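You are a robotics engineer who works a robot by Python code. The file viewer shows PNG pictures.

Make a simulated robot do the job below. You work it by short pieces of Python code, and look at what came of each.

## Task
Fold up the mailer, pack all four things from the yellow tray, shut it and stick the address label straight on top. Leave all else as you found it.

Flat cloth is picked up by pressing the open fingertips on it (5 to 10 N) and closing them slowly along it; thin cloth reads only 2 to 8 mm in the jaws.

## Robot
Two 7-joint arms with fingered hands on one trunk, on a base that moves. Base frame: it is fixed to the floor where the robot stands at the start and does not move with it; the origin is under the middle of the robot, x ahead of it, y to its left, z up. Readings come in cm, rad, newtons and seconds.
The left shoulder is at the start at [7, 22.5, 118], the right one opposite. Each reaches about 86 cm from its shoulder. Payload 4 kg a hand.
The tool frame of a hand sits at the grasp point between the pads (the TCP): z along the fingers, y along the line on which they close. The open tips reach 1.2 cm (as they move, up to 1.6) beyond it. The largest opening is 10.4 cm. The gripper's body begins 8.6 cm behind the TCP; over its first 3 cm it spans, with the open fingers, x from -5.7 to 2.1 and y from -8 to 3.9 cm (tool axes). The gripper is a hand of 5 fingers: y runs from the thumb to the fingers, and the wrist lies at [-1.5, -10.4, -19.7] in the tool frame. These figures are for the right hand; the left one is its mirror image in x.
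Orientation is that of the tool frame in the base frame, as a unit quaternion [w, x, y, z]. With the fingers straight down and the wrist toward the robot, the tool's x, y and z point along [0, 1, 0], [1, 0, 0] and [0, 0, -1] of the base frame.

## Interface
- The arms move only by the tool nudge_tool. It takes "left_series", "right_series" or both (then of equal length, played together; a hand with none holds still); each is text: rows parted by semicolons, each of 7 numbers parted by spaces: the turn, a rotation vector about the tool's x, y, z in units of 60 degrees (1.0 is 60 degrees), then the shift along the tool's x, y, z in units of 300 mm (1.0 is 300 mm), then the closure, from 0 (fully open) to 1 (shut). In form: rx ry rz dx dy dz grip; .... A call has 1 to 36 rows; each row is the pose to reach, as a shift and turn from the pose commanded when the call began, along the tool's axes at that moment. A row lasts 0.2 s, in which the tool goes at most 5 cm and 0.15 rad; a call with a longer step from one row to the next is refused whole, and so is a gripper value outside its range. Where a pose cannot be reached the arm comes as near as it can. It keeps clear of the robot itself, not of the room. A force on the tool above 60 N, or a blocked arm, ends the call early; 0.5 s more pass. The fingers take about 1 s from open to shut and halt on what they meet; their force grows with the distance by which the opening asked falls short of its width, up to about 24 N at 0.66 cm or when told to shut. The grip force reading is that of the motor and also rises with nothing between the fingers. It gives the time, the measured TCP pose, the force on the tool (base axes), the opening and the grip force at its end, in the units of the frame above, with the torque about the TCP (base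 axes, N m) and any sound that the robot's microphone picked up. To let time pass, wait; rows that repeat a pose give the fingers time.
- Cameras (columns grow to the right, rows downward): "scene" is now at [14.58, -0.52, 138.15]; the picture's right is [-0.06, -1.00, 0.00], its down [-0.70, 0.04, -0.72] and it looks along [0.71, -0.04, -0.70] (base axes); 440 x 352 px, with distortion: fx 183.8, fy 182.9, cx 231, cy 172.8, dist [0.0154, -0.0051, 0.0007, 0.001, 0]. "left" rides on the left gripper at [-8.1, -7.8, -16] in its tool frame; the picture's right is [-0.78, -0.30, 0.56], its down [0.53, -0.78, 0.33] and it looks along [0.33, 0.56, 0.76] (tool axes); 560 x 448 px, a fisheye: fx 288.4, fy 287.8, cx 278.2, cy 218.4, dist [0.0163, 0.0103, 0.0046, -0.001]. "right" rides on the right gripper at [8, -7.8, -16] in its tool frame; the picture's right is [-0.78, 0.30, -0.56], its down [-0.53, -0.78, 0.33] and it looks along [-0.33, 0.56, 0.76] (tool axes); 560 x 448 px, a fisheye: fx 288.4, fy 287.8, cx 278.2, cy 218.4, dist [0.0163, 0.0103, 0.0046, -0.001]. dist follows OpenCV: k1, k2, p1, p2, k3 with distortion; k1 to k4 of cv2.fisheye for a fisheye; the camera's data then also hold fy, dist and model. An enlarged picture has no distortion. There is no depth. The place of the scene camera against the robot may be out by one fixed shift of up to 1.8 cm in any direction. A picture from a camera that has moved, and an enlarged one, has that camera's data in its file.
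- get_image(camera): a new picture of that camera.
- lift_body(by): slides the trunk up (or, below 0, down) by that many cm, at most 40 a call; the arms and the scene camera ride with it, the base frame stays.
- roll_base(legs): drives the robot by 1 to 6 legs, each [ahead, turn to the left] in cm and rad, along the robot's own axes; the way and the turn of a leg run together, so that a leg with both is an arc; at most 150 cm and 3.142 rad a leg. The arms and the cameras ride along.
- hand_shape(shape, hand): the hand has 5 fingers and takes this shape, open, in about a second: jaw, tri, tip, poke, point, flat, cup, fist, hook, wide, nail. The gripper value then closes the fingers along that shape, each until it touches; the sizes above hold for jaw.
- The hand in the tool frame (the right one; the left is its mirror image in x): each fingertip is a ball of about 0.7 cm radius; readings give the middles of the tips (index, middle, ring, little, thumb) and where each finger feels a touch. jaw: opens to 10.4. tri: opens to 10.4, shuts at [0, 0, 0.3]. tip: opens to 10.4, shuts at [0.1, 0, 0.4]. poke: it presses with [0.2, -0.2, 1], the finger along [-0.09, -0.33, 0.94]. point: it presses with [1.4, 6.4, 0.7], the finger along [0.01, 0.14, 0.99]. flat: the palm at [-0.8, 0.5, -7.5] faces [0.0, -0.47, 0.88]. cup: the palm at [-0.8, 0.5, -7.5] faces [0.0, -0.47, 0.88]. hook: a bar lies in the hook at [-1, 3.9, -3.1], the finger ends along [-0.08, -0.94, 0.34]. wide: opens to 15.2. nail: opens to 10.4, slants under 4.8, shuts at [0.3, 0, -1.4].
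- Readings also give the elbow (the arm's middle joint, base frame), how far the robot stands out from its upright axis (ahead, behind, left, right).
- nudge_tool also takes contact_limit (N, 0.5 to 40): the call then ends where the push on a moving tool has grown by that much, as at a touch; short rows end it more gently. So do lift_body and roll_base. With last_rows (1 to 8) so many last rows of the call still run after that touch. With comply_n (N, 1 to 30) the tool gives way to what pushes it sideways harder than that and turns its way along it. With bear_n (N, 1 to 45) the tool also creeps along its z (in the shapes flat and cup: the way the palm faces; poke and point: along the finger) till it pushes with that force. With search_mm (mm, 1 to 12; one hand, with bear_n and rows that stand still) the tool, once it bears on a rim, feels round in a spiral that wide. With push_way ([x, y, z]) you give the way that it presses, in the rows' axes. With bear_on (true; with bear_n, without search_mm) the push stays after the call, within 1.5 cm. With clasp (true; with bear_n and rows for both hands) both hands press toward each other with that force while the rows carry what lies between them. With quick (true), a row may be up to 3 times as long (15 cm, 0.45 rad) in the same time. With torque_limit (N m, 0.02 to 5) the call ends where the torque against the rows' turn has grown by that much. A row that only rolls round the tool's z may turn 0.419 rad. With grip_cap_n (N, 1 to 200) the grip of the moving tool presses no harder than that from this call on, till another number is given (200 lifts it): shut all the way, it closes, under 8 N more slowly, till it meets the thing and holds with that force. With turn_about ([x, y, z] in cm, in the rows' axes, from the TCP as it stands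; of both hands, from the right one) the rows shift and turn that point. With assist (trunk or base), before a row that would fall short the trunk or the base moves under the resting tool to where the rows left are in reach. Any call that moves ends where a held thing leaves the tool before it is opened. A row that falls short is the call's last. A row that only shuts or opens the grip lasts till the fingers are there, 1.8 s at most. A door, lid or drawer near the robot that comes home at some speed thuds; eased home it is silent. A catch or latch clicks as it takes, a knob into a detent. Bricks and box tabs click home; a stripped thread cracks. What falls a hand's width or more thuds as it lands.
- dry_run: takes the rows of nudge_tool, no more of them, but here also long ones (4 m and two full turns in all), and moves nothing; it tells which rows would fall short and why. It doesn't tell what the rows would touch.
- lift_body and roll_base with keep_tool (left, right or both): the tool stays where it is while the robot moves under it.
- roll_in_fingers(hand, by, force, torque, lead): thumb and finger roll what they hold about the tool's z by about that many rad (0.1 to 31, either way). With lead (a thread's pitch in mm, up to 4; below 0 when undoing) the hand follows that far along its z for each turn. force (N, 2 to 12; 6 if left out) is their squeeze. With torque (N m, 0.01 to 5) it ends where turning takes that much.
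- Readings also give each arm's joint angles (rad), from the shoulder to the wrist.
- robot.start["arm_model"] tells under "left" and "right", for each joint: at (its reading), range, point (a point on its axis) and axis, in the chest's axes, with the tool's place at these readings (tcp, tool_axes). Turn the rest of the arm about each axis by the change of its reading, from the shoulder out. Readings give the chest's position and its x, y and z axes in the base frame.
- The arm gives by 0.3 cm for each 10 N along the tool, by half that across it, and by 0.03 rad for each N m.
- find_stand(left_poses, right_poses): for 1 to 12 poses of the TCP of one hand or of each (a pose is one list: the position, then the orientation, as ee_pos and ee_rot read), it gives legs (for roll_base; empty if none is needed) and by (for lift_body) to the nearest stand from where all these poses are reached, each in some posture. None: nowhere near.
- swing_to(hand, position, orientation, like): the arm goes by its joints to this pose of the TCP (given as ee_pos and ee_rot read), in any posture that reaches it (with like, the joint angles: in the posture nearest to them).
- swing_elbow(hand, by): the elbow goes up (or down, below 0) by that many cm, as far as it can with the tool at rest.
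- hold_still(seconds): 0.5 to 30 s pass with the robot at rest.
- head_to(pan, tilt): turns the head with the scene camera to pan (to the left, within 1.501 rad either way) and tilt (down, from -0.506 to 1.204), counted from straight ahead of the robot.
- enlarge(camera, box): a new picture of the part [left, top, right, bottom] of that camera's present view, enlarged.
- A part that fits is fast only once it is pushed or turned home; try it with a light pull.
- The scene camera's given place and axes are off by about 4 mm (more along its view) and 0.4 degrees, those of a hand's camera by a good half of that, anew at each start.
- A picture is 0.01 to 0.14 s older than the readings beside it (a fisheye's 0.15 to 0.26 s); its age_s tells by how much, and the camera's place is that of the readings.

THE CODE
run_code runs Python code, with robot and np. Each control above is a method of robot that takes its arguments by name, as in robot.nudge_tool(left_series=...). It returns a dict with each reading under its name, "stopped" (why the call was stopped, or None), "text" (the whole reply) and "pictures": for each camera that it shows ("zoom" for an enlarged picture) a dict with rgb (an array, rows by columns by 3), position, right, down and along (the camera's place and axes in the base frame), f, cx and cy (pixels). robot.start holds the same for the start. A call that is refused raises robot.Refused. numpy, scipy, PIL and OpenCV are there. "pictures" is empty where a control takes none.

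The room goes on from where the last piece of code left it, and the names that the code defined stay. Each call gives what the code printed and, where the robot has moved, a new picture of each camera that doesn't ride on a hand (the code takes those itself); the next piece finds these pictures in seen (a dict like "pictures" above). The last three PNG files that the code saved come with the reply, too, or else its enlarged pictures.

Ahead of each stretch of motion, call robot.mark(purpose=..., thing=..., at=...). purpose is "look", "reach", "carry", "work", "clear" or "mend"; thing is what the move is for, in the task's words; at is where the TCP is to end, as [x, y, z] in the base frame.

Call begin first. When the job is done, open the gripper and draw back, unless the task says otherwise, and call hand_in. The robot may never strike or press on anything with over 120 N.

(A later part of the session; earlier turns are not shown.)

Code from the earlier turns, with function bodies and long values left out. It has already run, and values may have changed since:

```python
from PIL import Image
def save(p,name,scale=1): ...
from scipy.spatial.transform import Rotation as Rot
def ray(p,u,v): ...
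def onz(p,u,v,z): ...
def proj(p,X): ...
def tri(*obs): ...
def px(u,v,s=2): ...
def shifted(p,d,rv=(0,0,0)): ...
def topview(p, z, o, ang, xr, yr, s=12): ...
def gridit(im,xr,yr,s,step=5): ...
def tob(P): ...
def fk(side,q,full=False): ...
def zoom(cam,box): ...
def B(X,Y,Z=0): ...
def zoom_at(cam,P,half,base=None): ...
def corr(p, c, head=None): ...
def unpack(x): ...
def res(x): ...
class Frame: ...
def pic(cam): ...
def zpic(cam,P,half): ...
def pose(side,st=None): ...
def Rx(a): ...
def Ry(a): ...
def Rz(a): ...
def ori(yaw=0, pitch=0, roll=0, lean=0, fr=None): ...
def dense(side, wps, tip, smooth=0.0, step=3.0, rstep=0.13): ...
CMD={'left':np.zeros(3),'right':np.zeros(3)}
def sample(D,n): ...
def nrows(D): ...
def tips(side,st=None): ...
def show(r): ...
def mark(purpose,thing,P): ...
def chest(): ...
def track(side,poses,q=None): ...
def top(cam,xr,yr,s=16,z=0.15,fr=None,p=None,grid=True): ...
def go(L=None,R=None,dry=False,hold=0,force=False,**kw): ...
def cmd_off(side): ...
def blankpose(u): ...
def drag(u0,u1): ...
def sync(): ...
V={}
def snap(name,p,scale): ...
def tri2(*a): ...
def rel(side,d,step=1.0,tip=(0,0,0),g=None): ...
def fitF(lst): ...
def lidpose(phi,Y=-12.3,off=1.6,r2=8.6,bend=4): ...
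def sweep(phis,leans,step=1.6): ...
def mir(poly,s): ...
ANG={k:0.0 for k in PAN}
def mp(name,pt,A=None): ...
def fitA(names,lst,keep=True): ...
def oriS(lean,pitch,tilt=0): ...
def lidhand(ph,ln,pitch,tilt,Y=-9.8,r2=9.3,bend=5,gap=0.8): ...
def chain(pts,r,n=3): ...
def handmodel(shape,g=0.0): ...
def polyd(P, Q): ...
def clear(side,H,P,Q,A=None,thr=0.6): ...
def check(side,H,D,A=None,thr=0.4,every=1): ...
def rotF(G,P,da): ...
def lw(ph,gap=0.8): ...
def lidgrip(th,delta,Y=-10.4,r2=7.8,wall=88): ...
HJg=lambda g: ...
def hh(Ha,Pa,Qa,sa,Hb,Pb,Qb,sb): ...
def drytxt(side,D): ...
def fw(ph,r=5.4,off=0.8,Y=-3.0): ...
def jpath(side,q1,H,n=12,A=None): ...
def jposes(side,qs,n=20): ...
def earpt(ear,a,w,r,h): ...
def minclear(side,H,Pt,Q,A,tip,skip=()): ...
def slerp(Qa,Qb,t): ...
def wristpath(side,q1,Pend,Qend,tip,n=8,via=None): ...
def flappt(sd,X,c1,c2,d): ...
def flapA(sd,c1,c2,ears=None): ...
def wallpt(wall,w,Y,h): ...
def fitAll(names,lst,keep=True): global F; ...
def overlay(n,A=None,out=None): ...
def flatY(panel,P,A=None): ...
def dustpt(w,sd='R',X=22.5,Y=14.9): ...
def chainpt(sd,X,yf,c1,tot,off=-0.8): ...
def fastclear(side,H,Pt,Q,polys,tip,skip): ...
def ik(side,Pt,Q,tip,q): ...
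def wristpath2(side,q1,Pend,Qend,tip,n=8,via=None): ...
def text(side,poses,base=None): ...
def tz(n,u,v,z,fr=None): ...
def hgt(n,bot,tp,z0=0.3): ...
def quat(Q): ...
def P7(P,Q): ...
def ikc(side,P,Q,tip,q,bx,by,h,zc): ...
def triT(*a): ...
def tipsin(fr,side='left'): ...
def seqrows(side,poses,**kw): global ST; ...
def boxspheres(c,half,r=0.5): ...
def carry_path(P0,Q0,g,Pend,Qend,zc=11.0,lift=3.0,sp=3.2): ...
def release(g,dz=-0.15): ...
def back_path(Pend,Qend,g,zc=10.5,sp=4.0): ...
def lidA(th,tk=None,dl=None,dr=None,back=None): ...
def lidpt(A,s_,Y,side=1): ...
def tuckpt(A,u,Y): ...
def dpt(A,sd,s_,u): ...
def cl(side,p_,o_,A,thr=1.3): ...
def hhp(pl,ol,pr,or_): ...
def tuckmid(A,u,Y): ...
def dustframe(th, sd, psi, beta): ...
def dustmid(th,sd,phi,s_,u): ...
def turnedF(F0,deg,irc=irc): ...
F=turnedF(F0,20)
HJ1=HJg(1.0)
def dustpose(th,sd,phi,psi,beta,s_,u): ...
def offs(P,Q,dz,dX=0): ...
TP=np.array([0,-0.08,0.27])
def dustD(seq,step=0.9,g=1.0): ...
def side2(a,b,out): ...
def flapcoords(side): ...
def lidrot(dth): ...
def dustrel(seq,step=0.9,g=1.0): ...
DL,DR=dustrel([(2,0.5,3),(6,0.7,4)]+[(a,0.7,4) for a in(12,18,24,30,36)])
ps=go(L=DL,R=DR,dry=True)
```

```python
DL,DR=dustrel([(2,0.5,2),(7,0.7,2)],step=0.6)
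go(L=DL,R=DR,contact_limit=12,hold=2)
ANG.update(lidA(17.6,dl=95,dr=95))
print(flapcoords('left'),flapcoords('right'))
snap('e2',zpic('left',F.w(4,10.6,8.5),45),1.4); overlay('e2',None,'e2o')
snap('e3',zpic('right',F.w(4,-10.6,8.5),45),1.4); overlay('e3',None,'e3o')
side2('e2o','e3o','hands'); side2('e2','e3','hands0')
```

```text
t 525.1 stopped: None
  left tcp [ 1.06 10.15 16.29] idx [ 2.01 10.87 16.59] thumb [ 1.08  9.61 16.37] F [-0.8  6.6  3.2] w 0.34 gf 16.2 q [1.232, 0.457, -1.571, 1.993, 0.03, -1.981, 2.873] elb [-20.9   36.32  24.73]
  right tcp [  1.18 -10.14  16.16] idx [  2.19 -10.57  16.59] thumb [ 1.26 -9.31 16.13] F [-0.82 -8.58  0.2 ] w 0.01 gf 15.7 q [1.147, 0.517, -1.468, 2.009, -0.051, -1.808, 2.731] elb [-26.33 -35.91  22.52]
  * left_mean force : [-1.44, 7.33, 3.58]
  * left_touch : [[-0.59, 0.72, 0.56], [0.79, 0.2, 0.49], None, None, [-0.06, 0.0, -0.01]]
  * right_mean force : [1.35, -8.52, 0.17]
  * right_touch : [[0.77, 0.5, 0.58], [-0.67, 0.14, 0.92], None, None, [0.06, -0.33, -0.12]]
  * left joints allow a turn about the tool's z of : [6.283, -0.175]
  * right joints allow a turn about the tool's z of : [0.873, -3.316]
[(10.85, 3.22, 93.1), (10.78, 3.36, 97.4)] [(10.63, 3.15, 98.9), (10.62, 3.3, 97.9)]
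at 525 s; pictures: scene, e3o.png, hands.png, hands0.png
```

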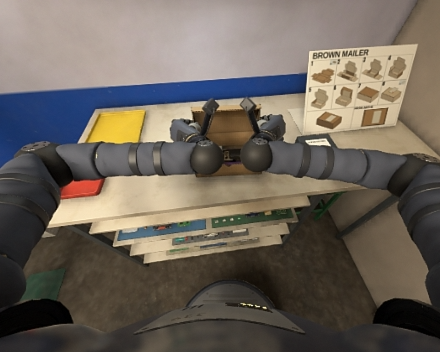

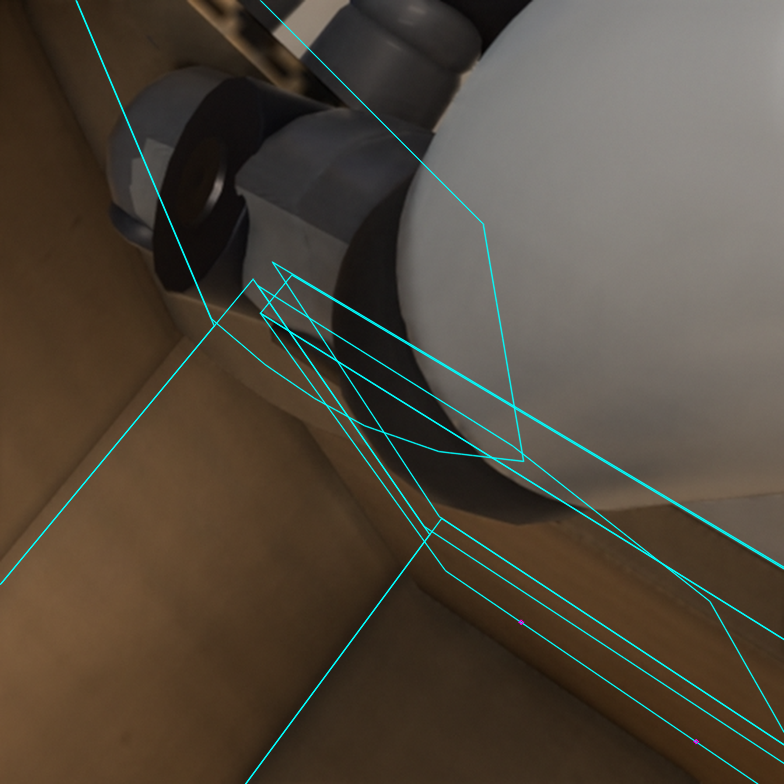

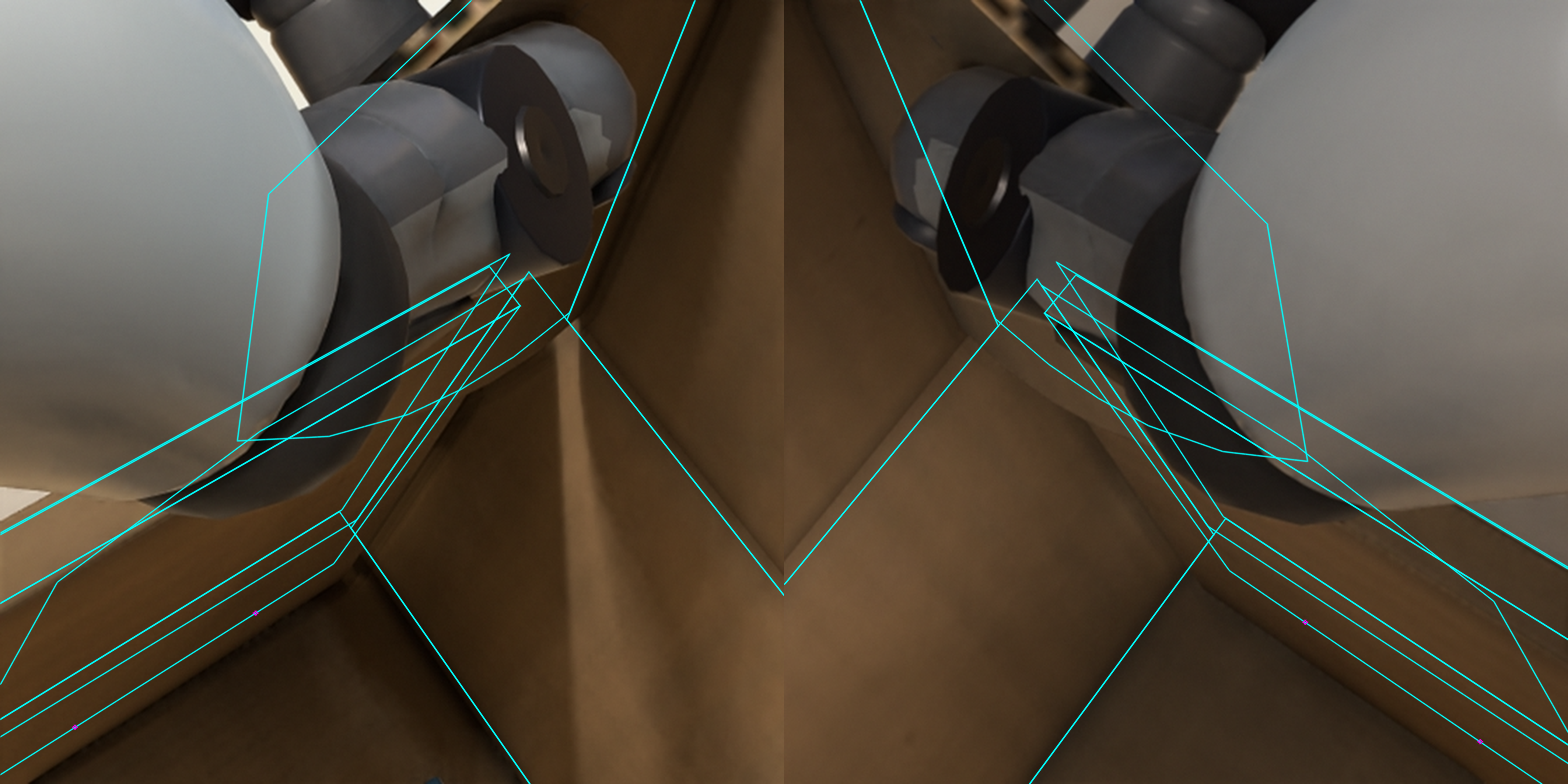

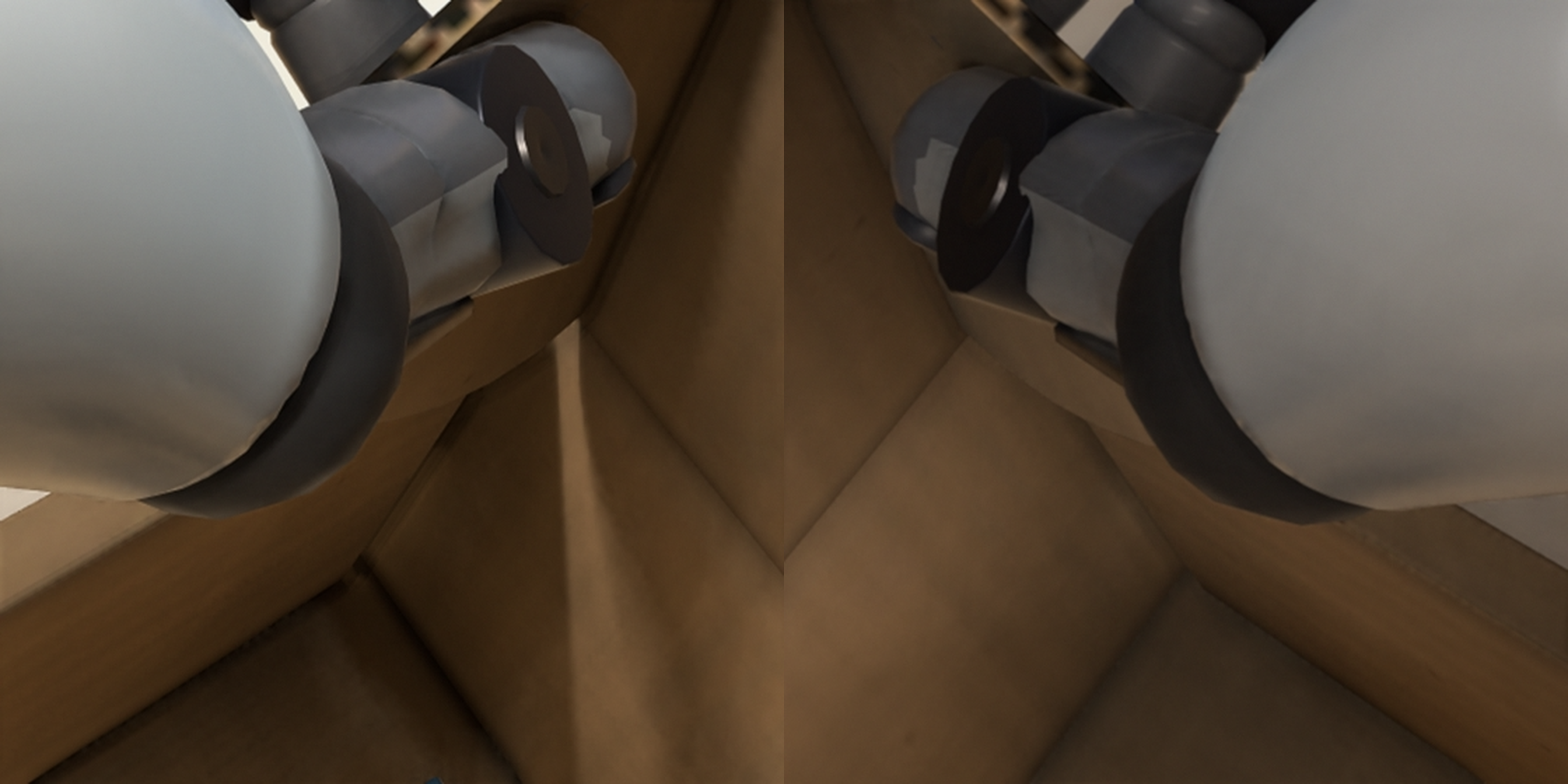

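```python
DL,DR=dustrel([(a,0.0,0) for a in(5,10,15,20)],step=0.6)
mark('work','lower the lid with the dust flaps inside',DR[0][-1])
go(L=DL,R=DR,contact_limit=8,hold=2)
ANG.update(lidA(37.6,dl=95,dr=95))
print(flapcoords('left'),flapcoords('right'))
snap('e2',pic('left'),1.5); overlay('e2',None,'e2o')
snap('e3',pic('right'),1.5); overlay('e3',None,'e3o')
side2('e2o','e3o','hands'); side2('e2','e3','hands0')
```

```text
t 527.7 stopped: None
  left tcp [-1.87 10.14 13.33] idx [-1.24 10.88 13.99] thumb [-1.91  9.58 13.29] F [0.09 7.17 2.6 ] w 0.46 gf 16.2 q [0.925, 0.445, -1.592, 1.939, -0.616, -1.97, 2.916] elb [-25.01  36.16  16.36]
  right tcp [-1.6  -9.96 13.4 ] idx [ -0.82 -10.54  13.77] thumb [-1.47 -9.23 13.18] F [-0.19 -7.15  0.6 ] w 0.01 gf 16.2 q [0.817, 0.513, -1.454, 1.963, -0.696, -1.726, 2.85] elb [-31.44 -35.56  14.88]
  * left_mean force : [-1.12, 6.57, 2.69]
  * left_touch : [[-0.66, 0.7, 0.53], [0.83, 0.24, 0.39], None, None, [0.04, -0.02, -0.03]]
  * right_mean force : [1.15, -7.02, -0.38]
  * right_touch : [[0.43, 0.59, 0.61], [-0.78, 0.21, 0.89], None, None, [-0.18, -0.32, -0.07]]
  * left joints allow a turn about the tool's z of : [6.283, -1.396]
  * right joints allow a turn about the tool's z of : [1.745, -3.491]
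[(10.8, 3.48, 93.2), (10.76, 3.53, 97.2)] [(10.47, 3.25, 99.7), (10.65, 3.3, 100.9)]
at 528 s; pictures: scene, e3o.png, hands.png, hands0.png
```

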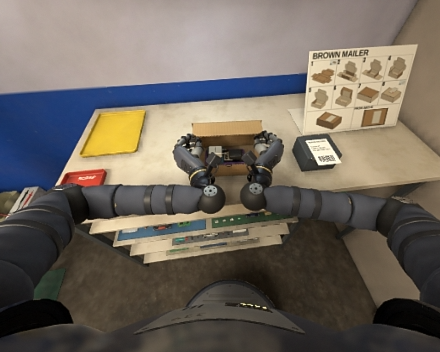

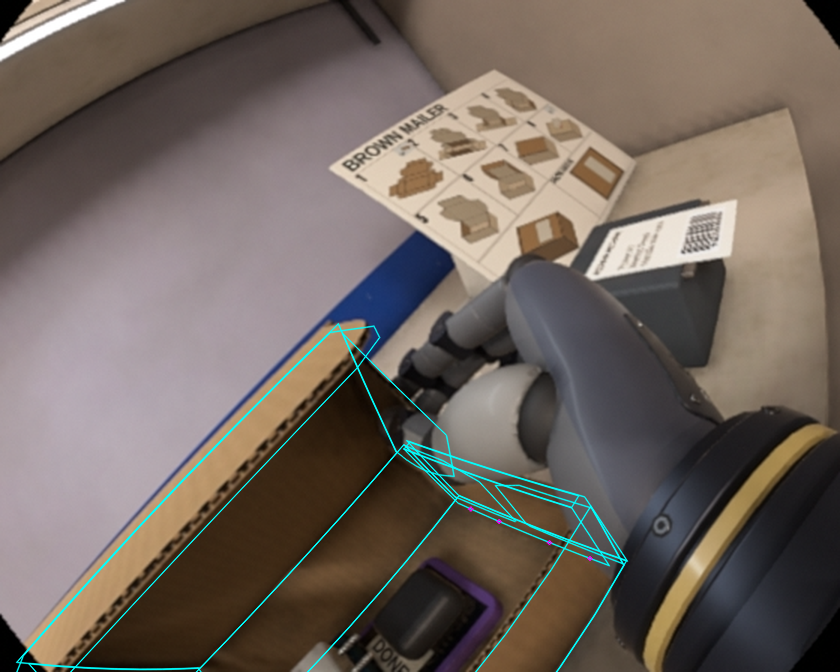

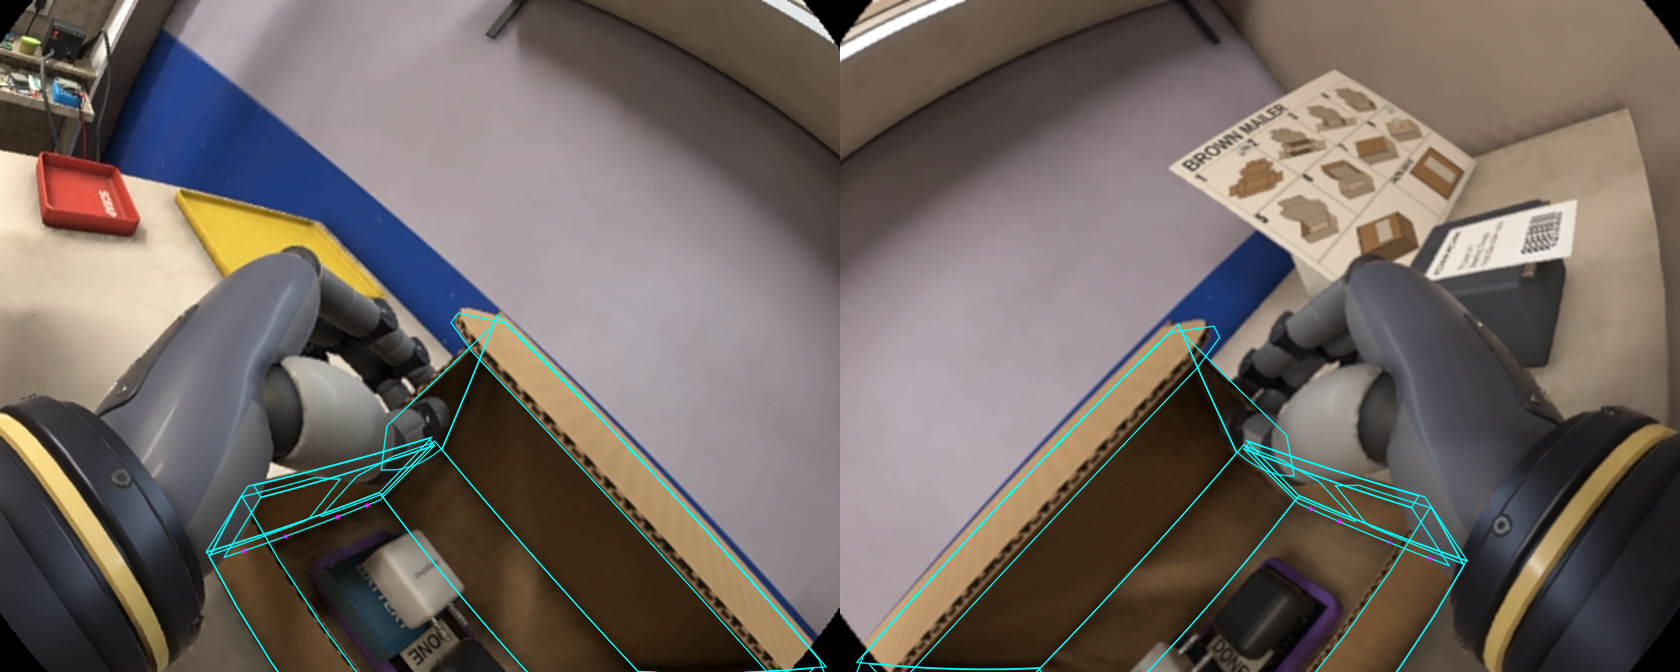

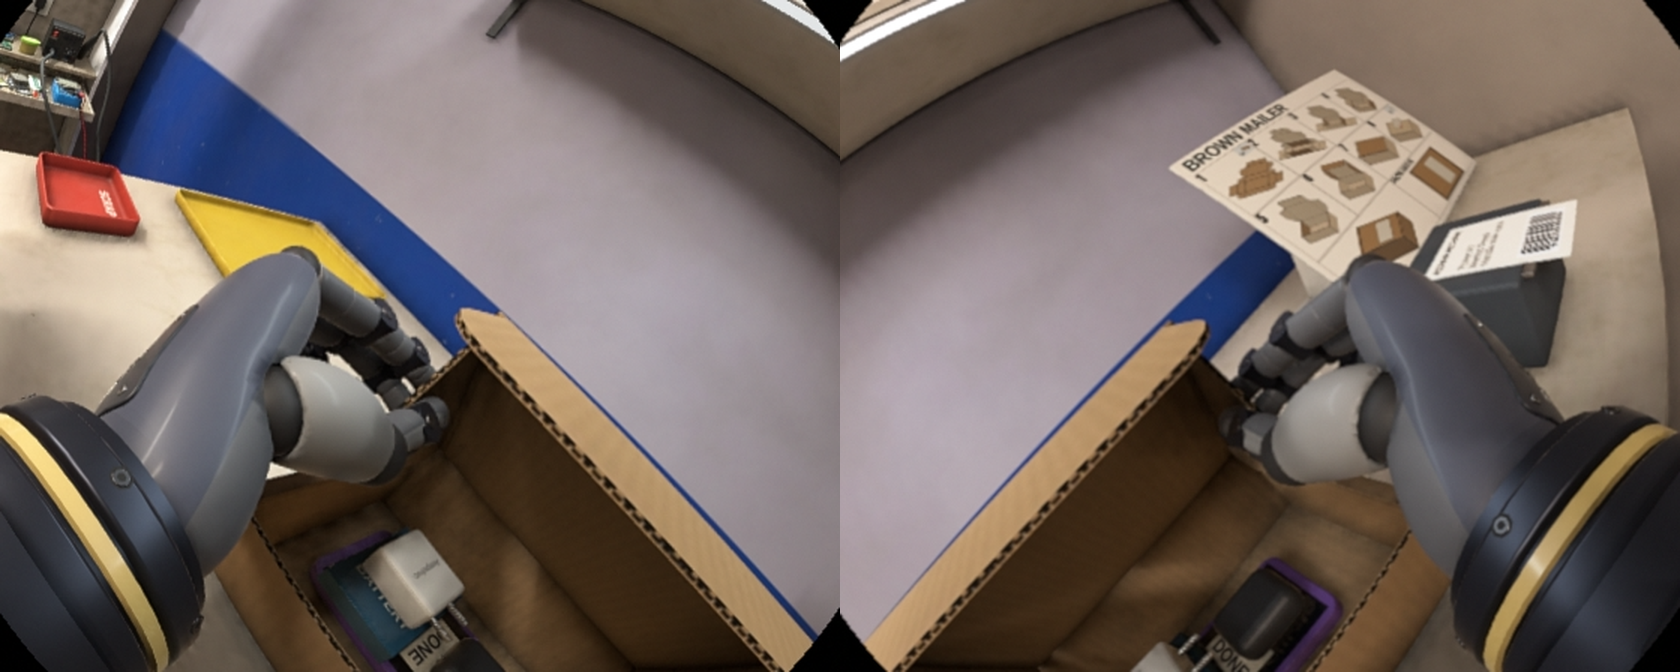

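```python
DL,DR=dustrel([(4,0.0,0),(7,-0.2,-1),(9.5,-0.55,-2)],step=0.6)
A=lidA(47,dl=88,dr=88)
for s,D in(('left',DL),('right',DR)):
    P,Q,g=sample(D,nrows(D))[-1]; print([c for c in clear(s,HJ1,P,Q,A,0.8) if not c[1].startswith('dust')])
go(L=DL,R=DR,contact_limit=9,hold=2)
ANG.update(A)
print(flapcoords('left'),flapcoords('right'))
snap('e2',pic('left'),1.5); overlay('e2',None,'e2o')
snap('e3',pic('right'),1.5); overlay('e3',None,'e3o')
snap('e1',zpic('scene',F.w(0,0,9),56),2); overlay('e1',None,'e1o')
side2('e2o','e3o','hands'); side2('e2','e3','hands0')
```

```text
[]
[]
t 529.6 stopped: None
  left tcp [-2.75 10.66 11.62] idx [-2.22 11.37 12.39] thumb [-2.82 10.22 11.54] F [-2.    6.68  3.2 ] w 0.38 gf 16.1 q [0.766, 0.464, -1.553, 1.854, -0.913, -1.866, 2.971] elb [-28.48  36.64  12.89]
  right tcp [ -2.52 -10.63  11.81] idx [ -1.84 -10.86  12.93] thumb [-2.44 -9.75 11.79] F [ 0.93 -6.42 -0.7 ] w 0.01 gf 15.7 q [0.63, 0.524, -1.37, 1.878, -1.005, -1.583, 2.937] elb [-35.49 -35.68  10.84]
  * left_mean force : [-1.18, 4.29, 4.25]
  * left_touch : [[-0.64, 0.6, 0.51], [0.98, 0.16, 0.45], None, None, [0.08, -0.03, 0.02]]
  * right_mean force : [0.98, -4.5, -0.24]
  * right_touch : [[1.01, 0.41, 0.57], [-0.88, -0.2, 0.47], None, None, [0.03, -0.31, 0.17]]
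  * left joints allow a turn about the tool's z of : [5.934, -1.571]
  * right joints allow a turn about the tool's z of : [1.92, -2.967]
[(10.71, 3.5, 83.6), (10.69, 3.52, 88.8)] [(10.7, 3.02, 91.8), (10.65, 3.23, 89.4)]
at 530 s; pictures: scene, e1o.png, hands.png, hands0.png
```

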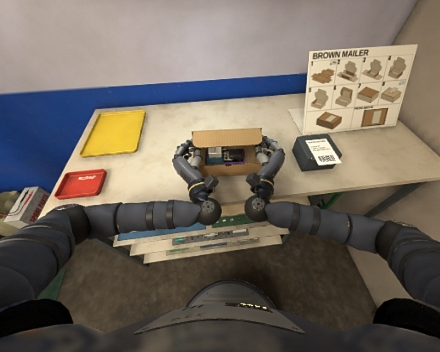

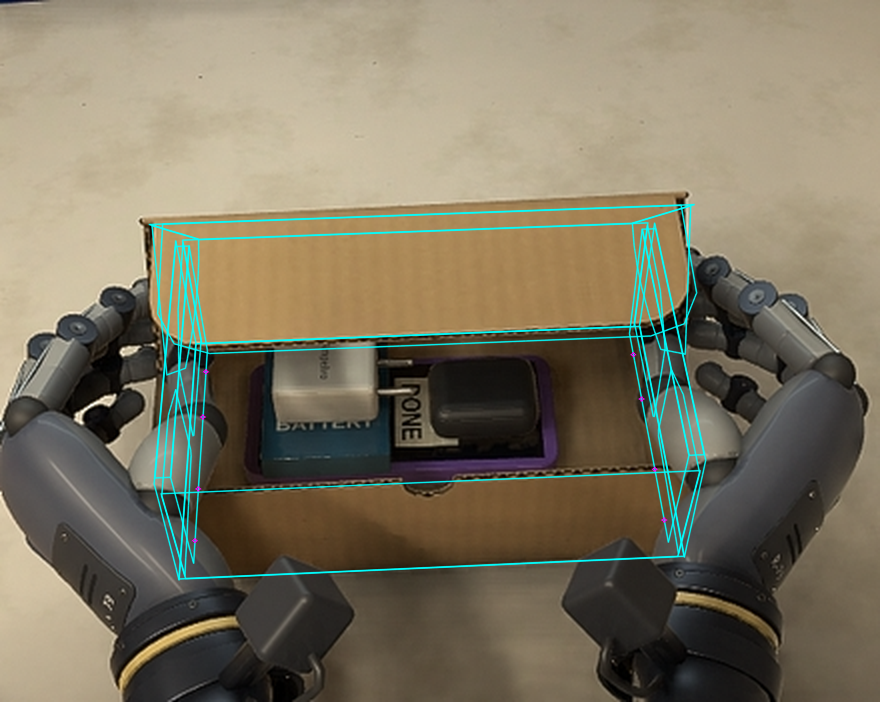

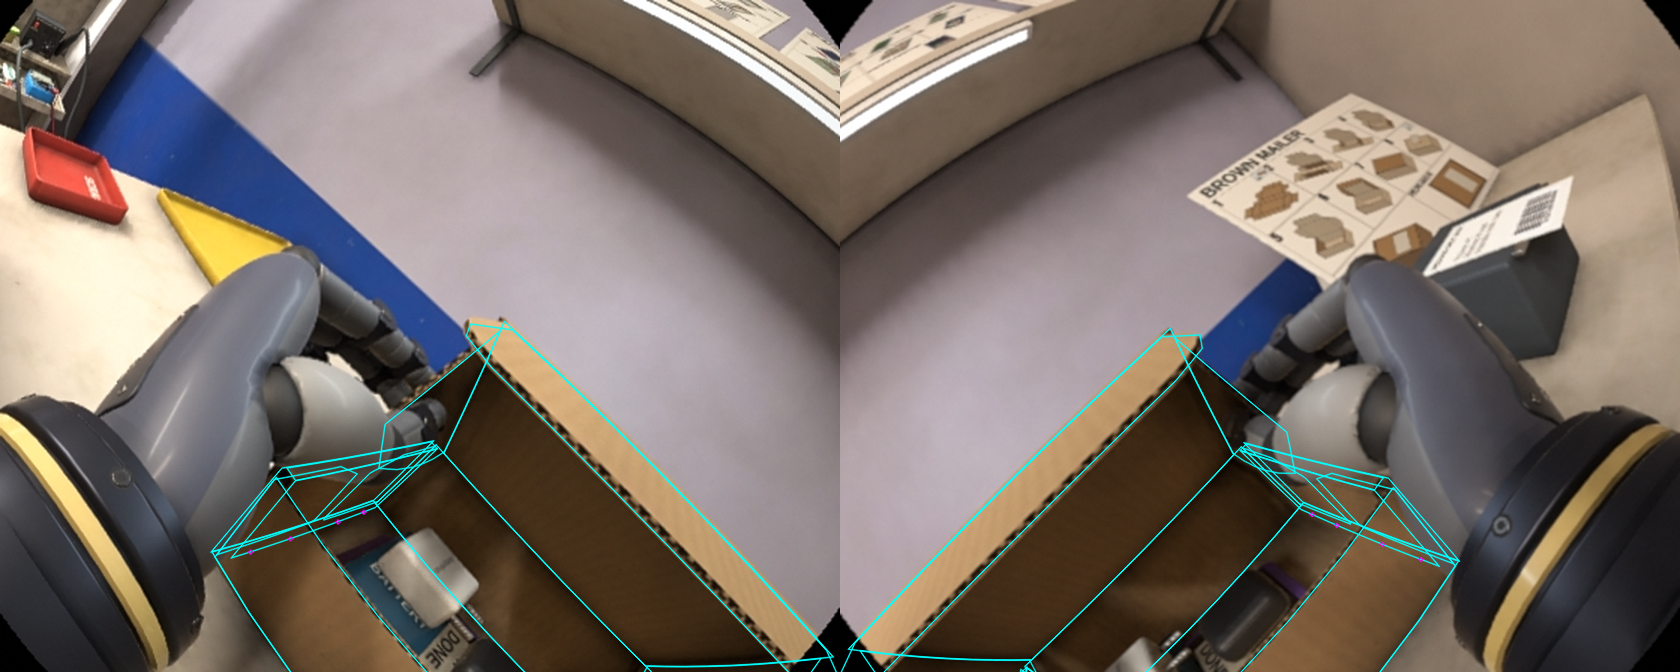

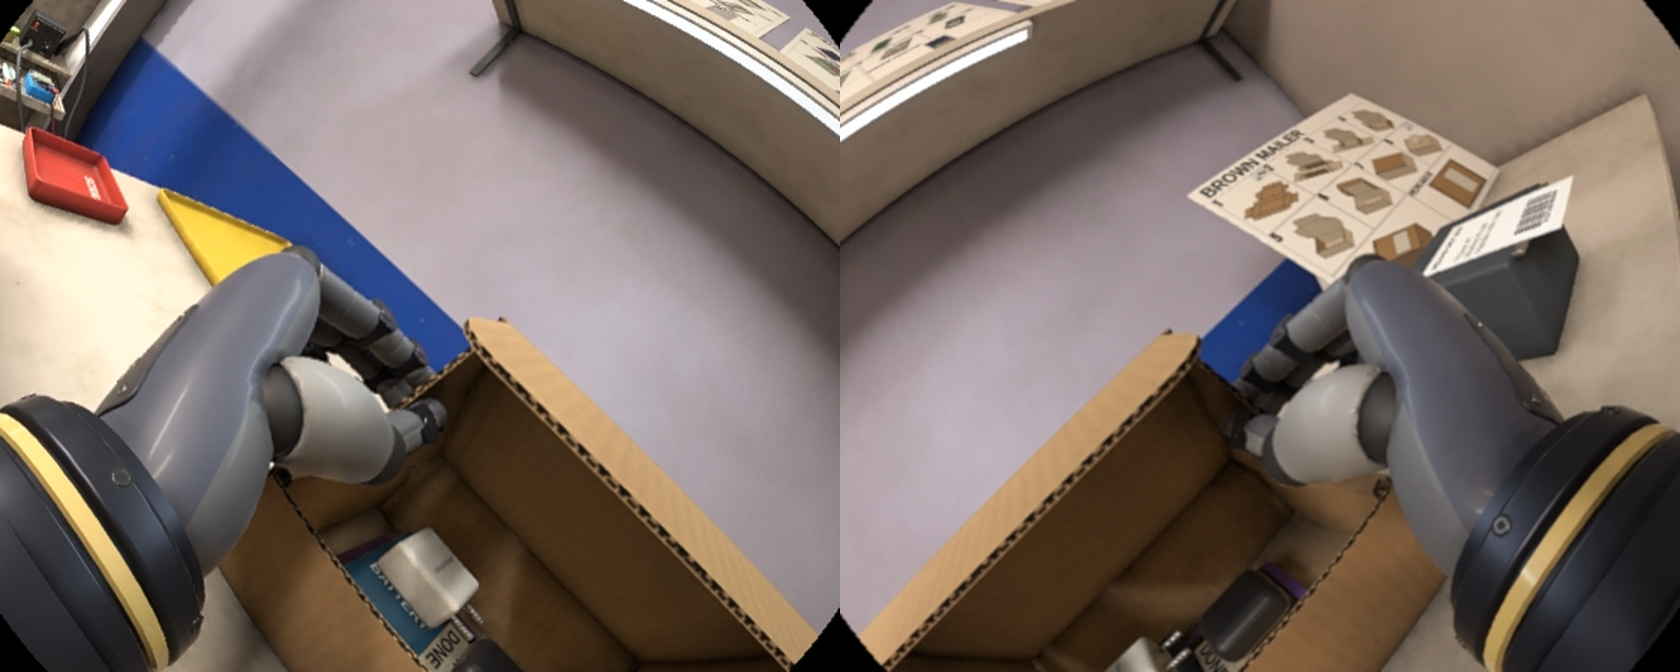

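```python
snap('e2',zpic('left',F.w(2.5,10.6,7),40),1.4); overlay('e2',None,'e2o')
snap('e3',zpic('right',F.w(2.5,-10.6,7),40),1.4); overlay('e3',None,'e3o')
def bright(n,g=2.2):
    im=np.array(Image.open(n+'.png')).astype(float); Image.fromarray(np.clip(im*g,0,255).astype(np.uint8)).save(n+'.png')
side2('e2o','e3o','hands'); bright('hands'); side2('e2','e3','hands0'); bright('hands0')
```

```text
at 530 s; pictures: e3o.png, hands.png, hands0.png
```

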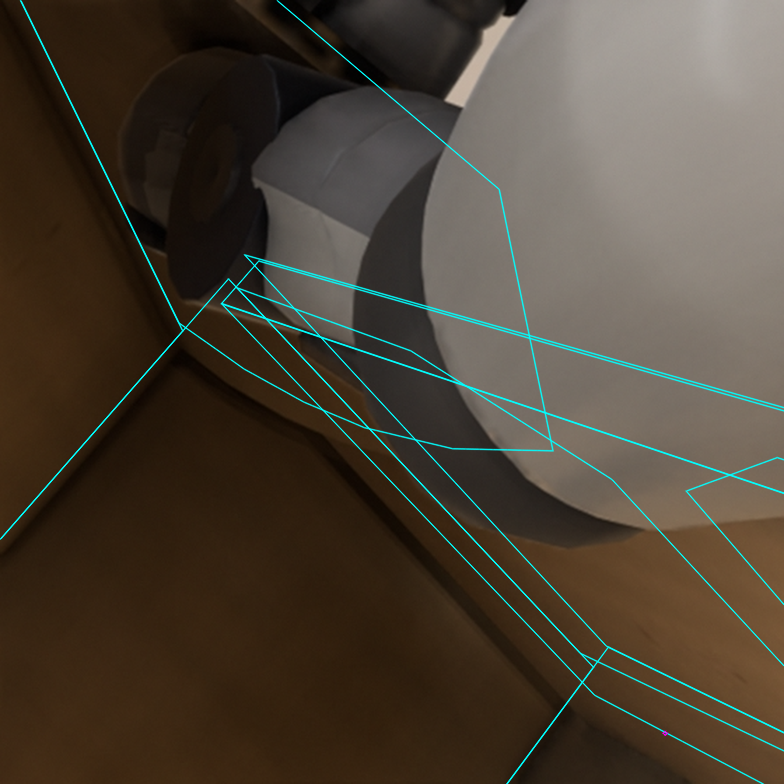

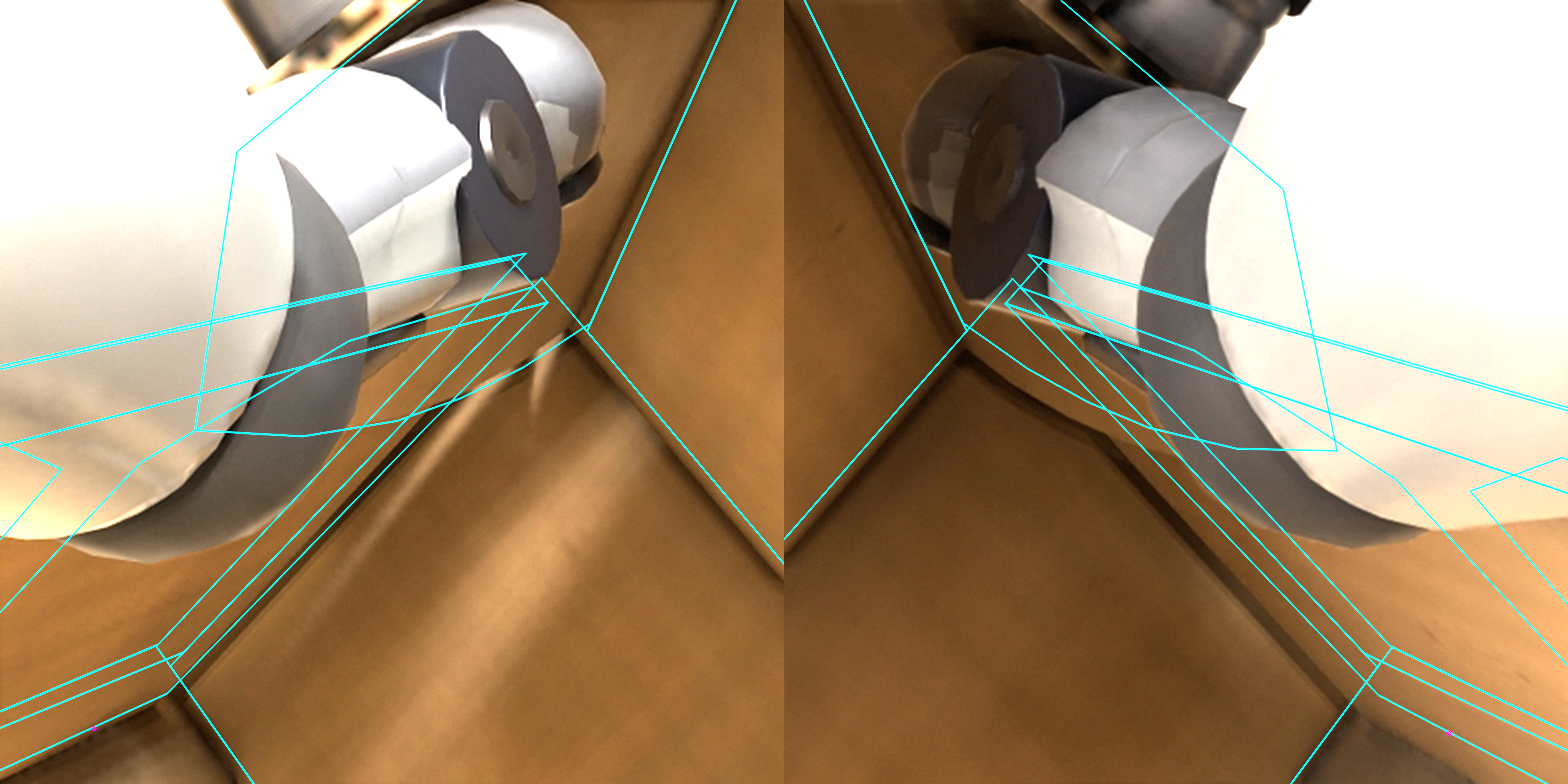

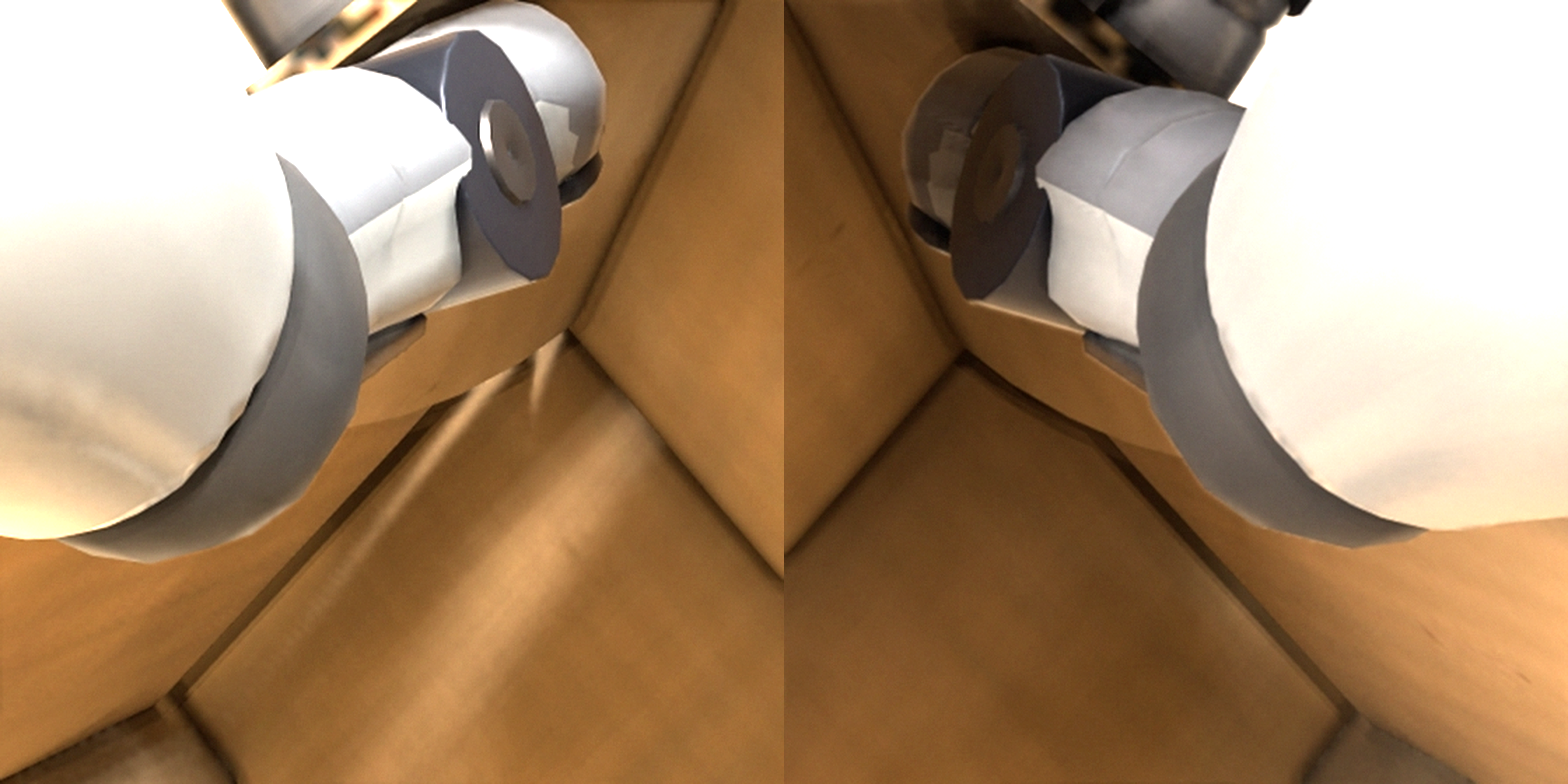

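```python
ANG.update(lidA(46,tk=52,dl=87,dr=87))
pL,RL=pose('left'); pR,RR=pose('right'); CMD['left']=np.zeros(3)
QT=ori(0,5); TH=np.array([0.0,-0.8,0.3]); SL=6.5; YL=0.0
Pl=lambda th,s_=SL,off=0.85: F.w(mp('lid',(14.25+s_,YL,-off),lidA(th)))
print(F.b(Pl(46)),F.b(Pl(66)),F.b(Pl(90)))
o_=pL+RL@TH
w=[(o_,None,0.84,1.0),(o_+RL@[0,0,-0.4],None,0.74,1.0),(o_+RL@[0,0,-4.6],None,0.74,2.0),
   (F.w(-8.5,16,14.5),slerp(RL,QT,0.2),0.8,3.0),(F.w(-6,14.5,22),slerp(RL,QT,0.55),0.9,3.5),(F.w(1,5,21.5),slerp(RL,QT,0.9),1.0,3.5),(F.w(4.2,0.3,15.5),QT,1.0,3.0)]
DL=dense('left',w,TH,smooth=0.3)
check('left',HJg,DL,thr=0.8)
ps=go(L=DL,dry=True)
print(min(hh(HJg(a[2]),a[0],a[1],'left',HJ1,pR,RR,'right') for a in ps['left']))
for t in track('left',ps['left'])[::3]: print(t[0].round(2),t[3].round(0),t[4].round(0))
```

```text
[ 3.62  0.   12.  ] [ 2.11 -0.   10.3 ] [1.2  0.   7.73]
 row 0 [('idx', 'dustL', 0.1), ('mid', 'dustL', 0.5), ('thumb', 'dustL', 0.1)]
 row 1 [('thumb', 'dustL', 0.7)]
20 rows: every row is in reach
  end left q [ 1.25  0.23 -1.14  1.53  0.55 -1.59  1.11] elb [-18.77  29.11  25.44] wr [-7.15  1.79 34.61] maxerr 4.792872787800221e-14
(3.5, 'wrist', 'wrist')
[ 0.68  0.46 -1.46  1.85 -0.98 -1.8   2.92] [-30.  37.  11.] [-24.   6.   8.]
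[ 0.43  0.48 -1.27  1.98 -1.18 -1.7   2.8 ] [-36.  38.   8.] [-29.   8.   8.]
[ 0.34  0.75 -1.06  2.34 -0.89 -1.5   2.4 ] [-40.  46.  11.] [-31.  16.  16.]
[ 0.54  0.76 -0.87  2.47 -0.31 -1.53  1.89] [-35.  46.  14.] [-28.  18.  26.]
[ 0.87  0.64 -0.83  2.33  0.18 -1.68  1.51] [-27.  42.  18.] [-23.  16.  34.]
[ 1.15  0.43 -0.96  1.95  0.46 -1.73  1.25] [-21.  36.  23.] [-14.   9.  38.]
[ 1.24  0.26 -1.11  1.59  0.54 -1.62  1.12] [-19.  30.  25.] [-8.  3. 35.]
at 530 s; pictures: scene
```

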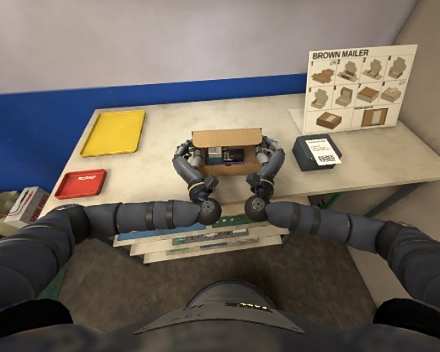

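```python
mark('clear','left dust flap',w[3][0])
go(L=dense('left',w[:4],TH,smooth=0.3))
snap('e1',zpic('scene',F.w(0,0,9),56),2); overlay('e1',None,'e1o')
snap('e2',zpic('left',F.w(0,10.6,9),90),1.4); overlay('e2',None,'e2o')
```

```text
t 532.3 stopped: None
  left tcp [-8.15 16.6  15.08] idx [-6.91 17.52 16.24] thumb [-8.75 15.08 14.26] F [-0.27 -0.46 -0.2 ] w 1.97 gf 0.1 q [0.511, 0.806, -1.257, 2.332, -0.857, -1.606, 2.51] elb [-36.68  46.62  13.87]
  right tcp [ -2.62 -10.32  12.  ] idx [ -2.05 -10.71  12.49] thumb [-2.57 -9.49 11.67] F [-1.13 -2.05  2.6 ] w 0.01 gf 16.0 q [0.632, 0.522, -1.372, 1.878, -1.007, -1.576, 2.934] elb [-35.37 -35.44  11.06]
  * right_touch : [[0.46, 0.29, 0.45], [-0.86, -0.07, 0.44], None, None, [-0.26, -0.29, 0.07]]
  * left joints allow a turn about the tool's z of : [2.967, -1.745]
at 532 s; pictures: scene, e1o.png, e2.png, e2o.png
```

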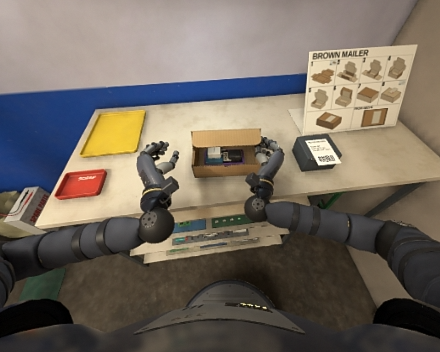

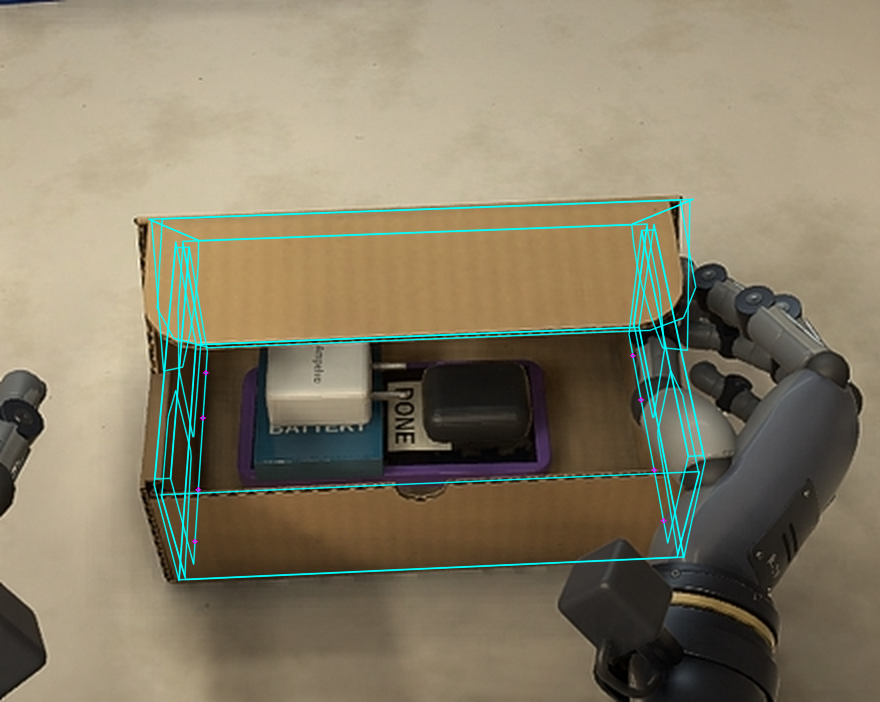

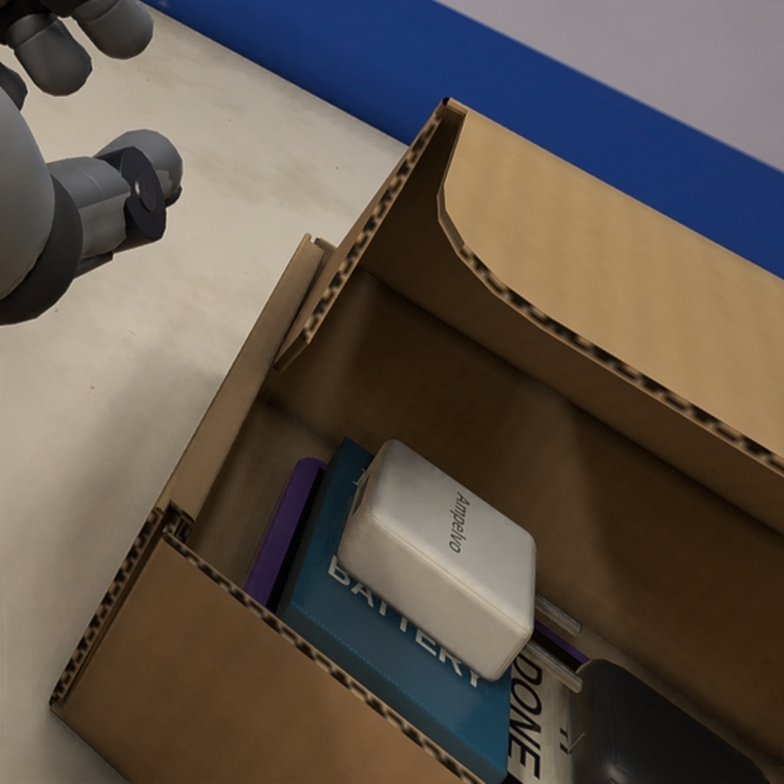

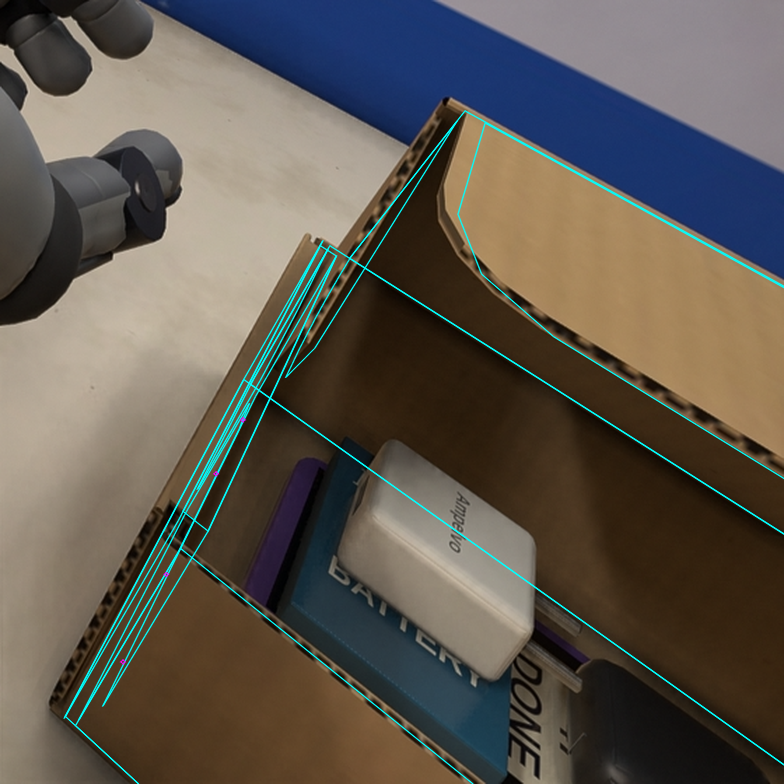

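```python
fitAll(['lid','tuck'],[('e1',136,220,'lid',(28.75,10.6)),('e1',682,198,'lid',(28.75,-10.6)),('e1',172,582,'floor',(-7.5,11.4)),('e1',149,496,'front',(-14.25,11.25)),('e1',420,484,'front',(-14.25,0)),('e1',200,347,'tuck',(34.9,8)),('e2',447,101,'lid',(28.75,10.6)),('e2',60,712,'floor',(-7.5,11.4)),('e2',168,535,'front',(-14.25,11.25)),('e2',318,240,'back',(14.25,11.25))])
thn=ANG['lid']+ANG['back']-90; print(thn)
pL,RL=pose('left')
w=[(F.w(-6,14.5,22),slerp(RL,QT,0.45),0.9,3.5),(F.w(1,5,21.5),slerp(RL,QT,0.88),1.0,3.5),(F.w(4.2,0.3,15.5),QT,1.0,3.0),(Pl(thn,off=1.9),QT,1.0,1.5)]
DL=dense('left',w,TH,smooth=0.3); check('left',HJg,DL,thr=0.6)
mark('reach','lid of the mailer',Pl(thn))
go(L=DL,grip_cap_n=10)
print(tipsin(F,'left'))
```

```text
shift [0.03 0.38 0.23] T [17.78 -7.99  0.  ] -4.55 {'lid': 47.8, 'tuck': 51.6} res [-1. -0.  5.  0.  2. -2.  3. -1.  3. -2. -1.  0. -4. -2. -2. -2. -2.  2.  1. -1.]
46.02648374398683
t 535.6 stopped: None
  left tcp [ 4.87 -0.19 13.01] idx [ 5.37 -0.81 12.7 ] thumb [ 4.58 -0.1  12.78] F [-0.31 -0.05  0.1 ] w 0.0 gf 10.2 q [1.264, 0.253, -1.243, 1.525, 0.569, -1.524, 1.176] elb [-18.75  29.65  25.43]
  right tcp [ -2.69 -10.69  11.97] idx [ -2.12 -11.08  12.46] thumb [-2.63 -9.86 11.65] F [-0.57 -1.02  3.5 ] w 0.01 gf 16.2 q [0.632, 0.524, -1.37, 1.883, -1.004, -1.578, 2.93] elb [-35.54 -35.88  10.98]
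  * right_touch : [[0.38, 0.26, 0.52], [-0.88, -0.04, 0.51], None, None, [-0.21, -0.3, 0.15]]
  * left joints allow a turn about the tool's z of : [2.269, -1.571]
[[ 5.37 -0.81 12.7 ]
 [ 5.35  0.88 12.71]
 [ 5.33  2.52 13.05]
 [ 5.28  4.09 14.26]
 [ 4.58 -0.1  12.78]]
at 536 s; pictures: scene
```

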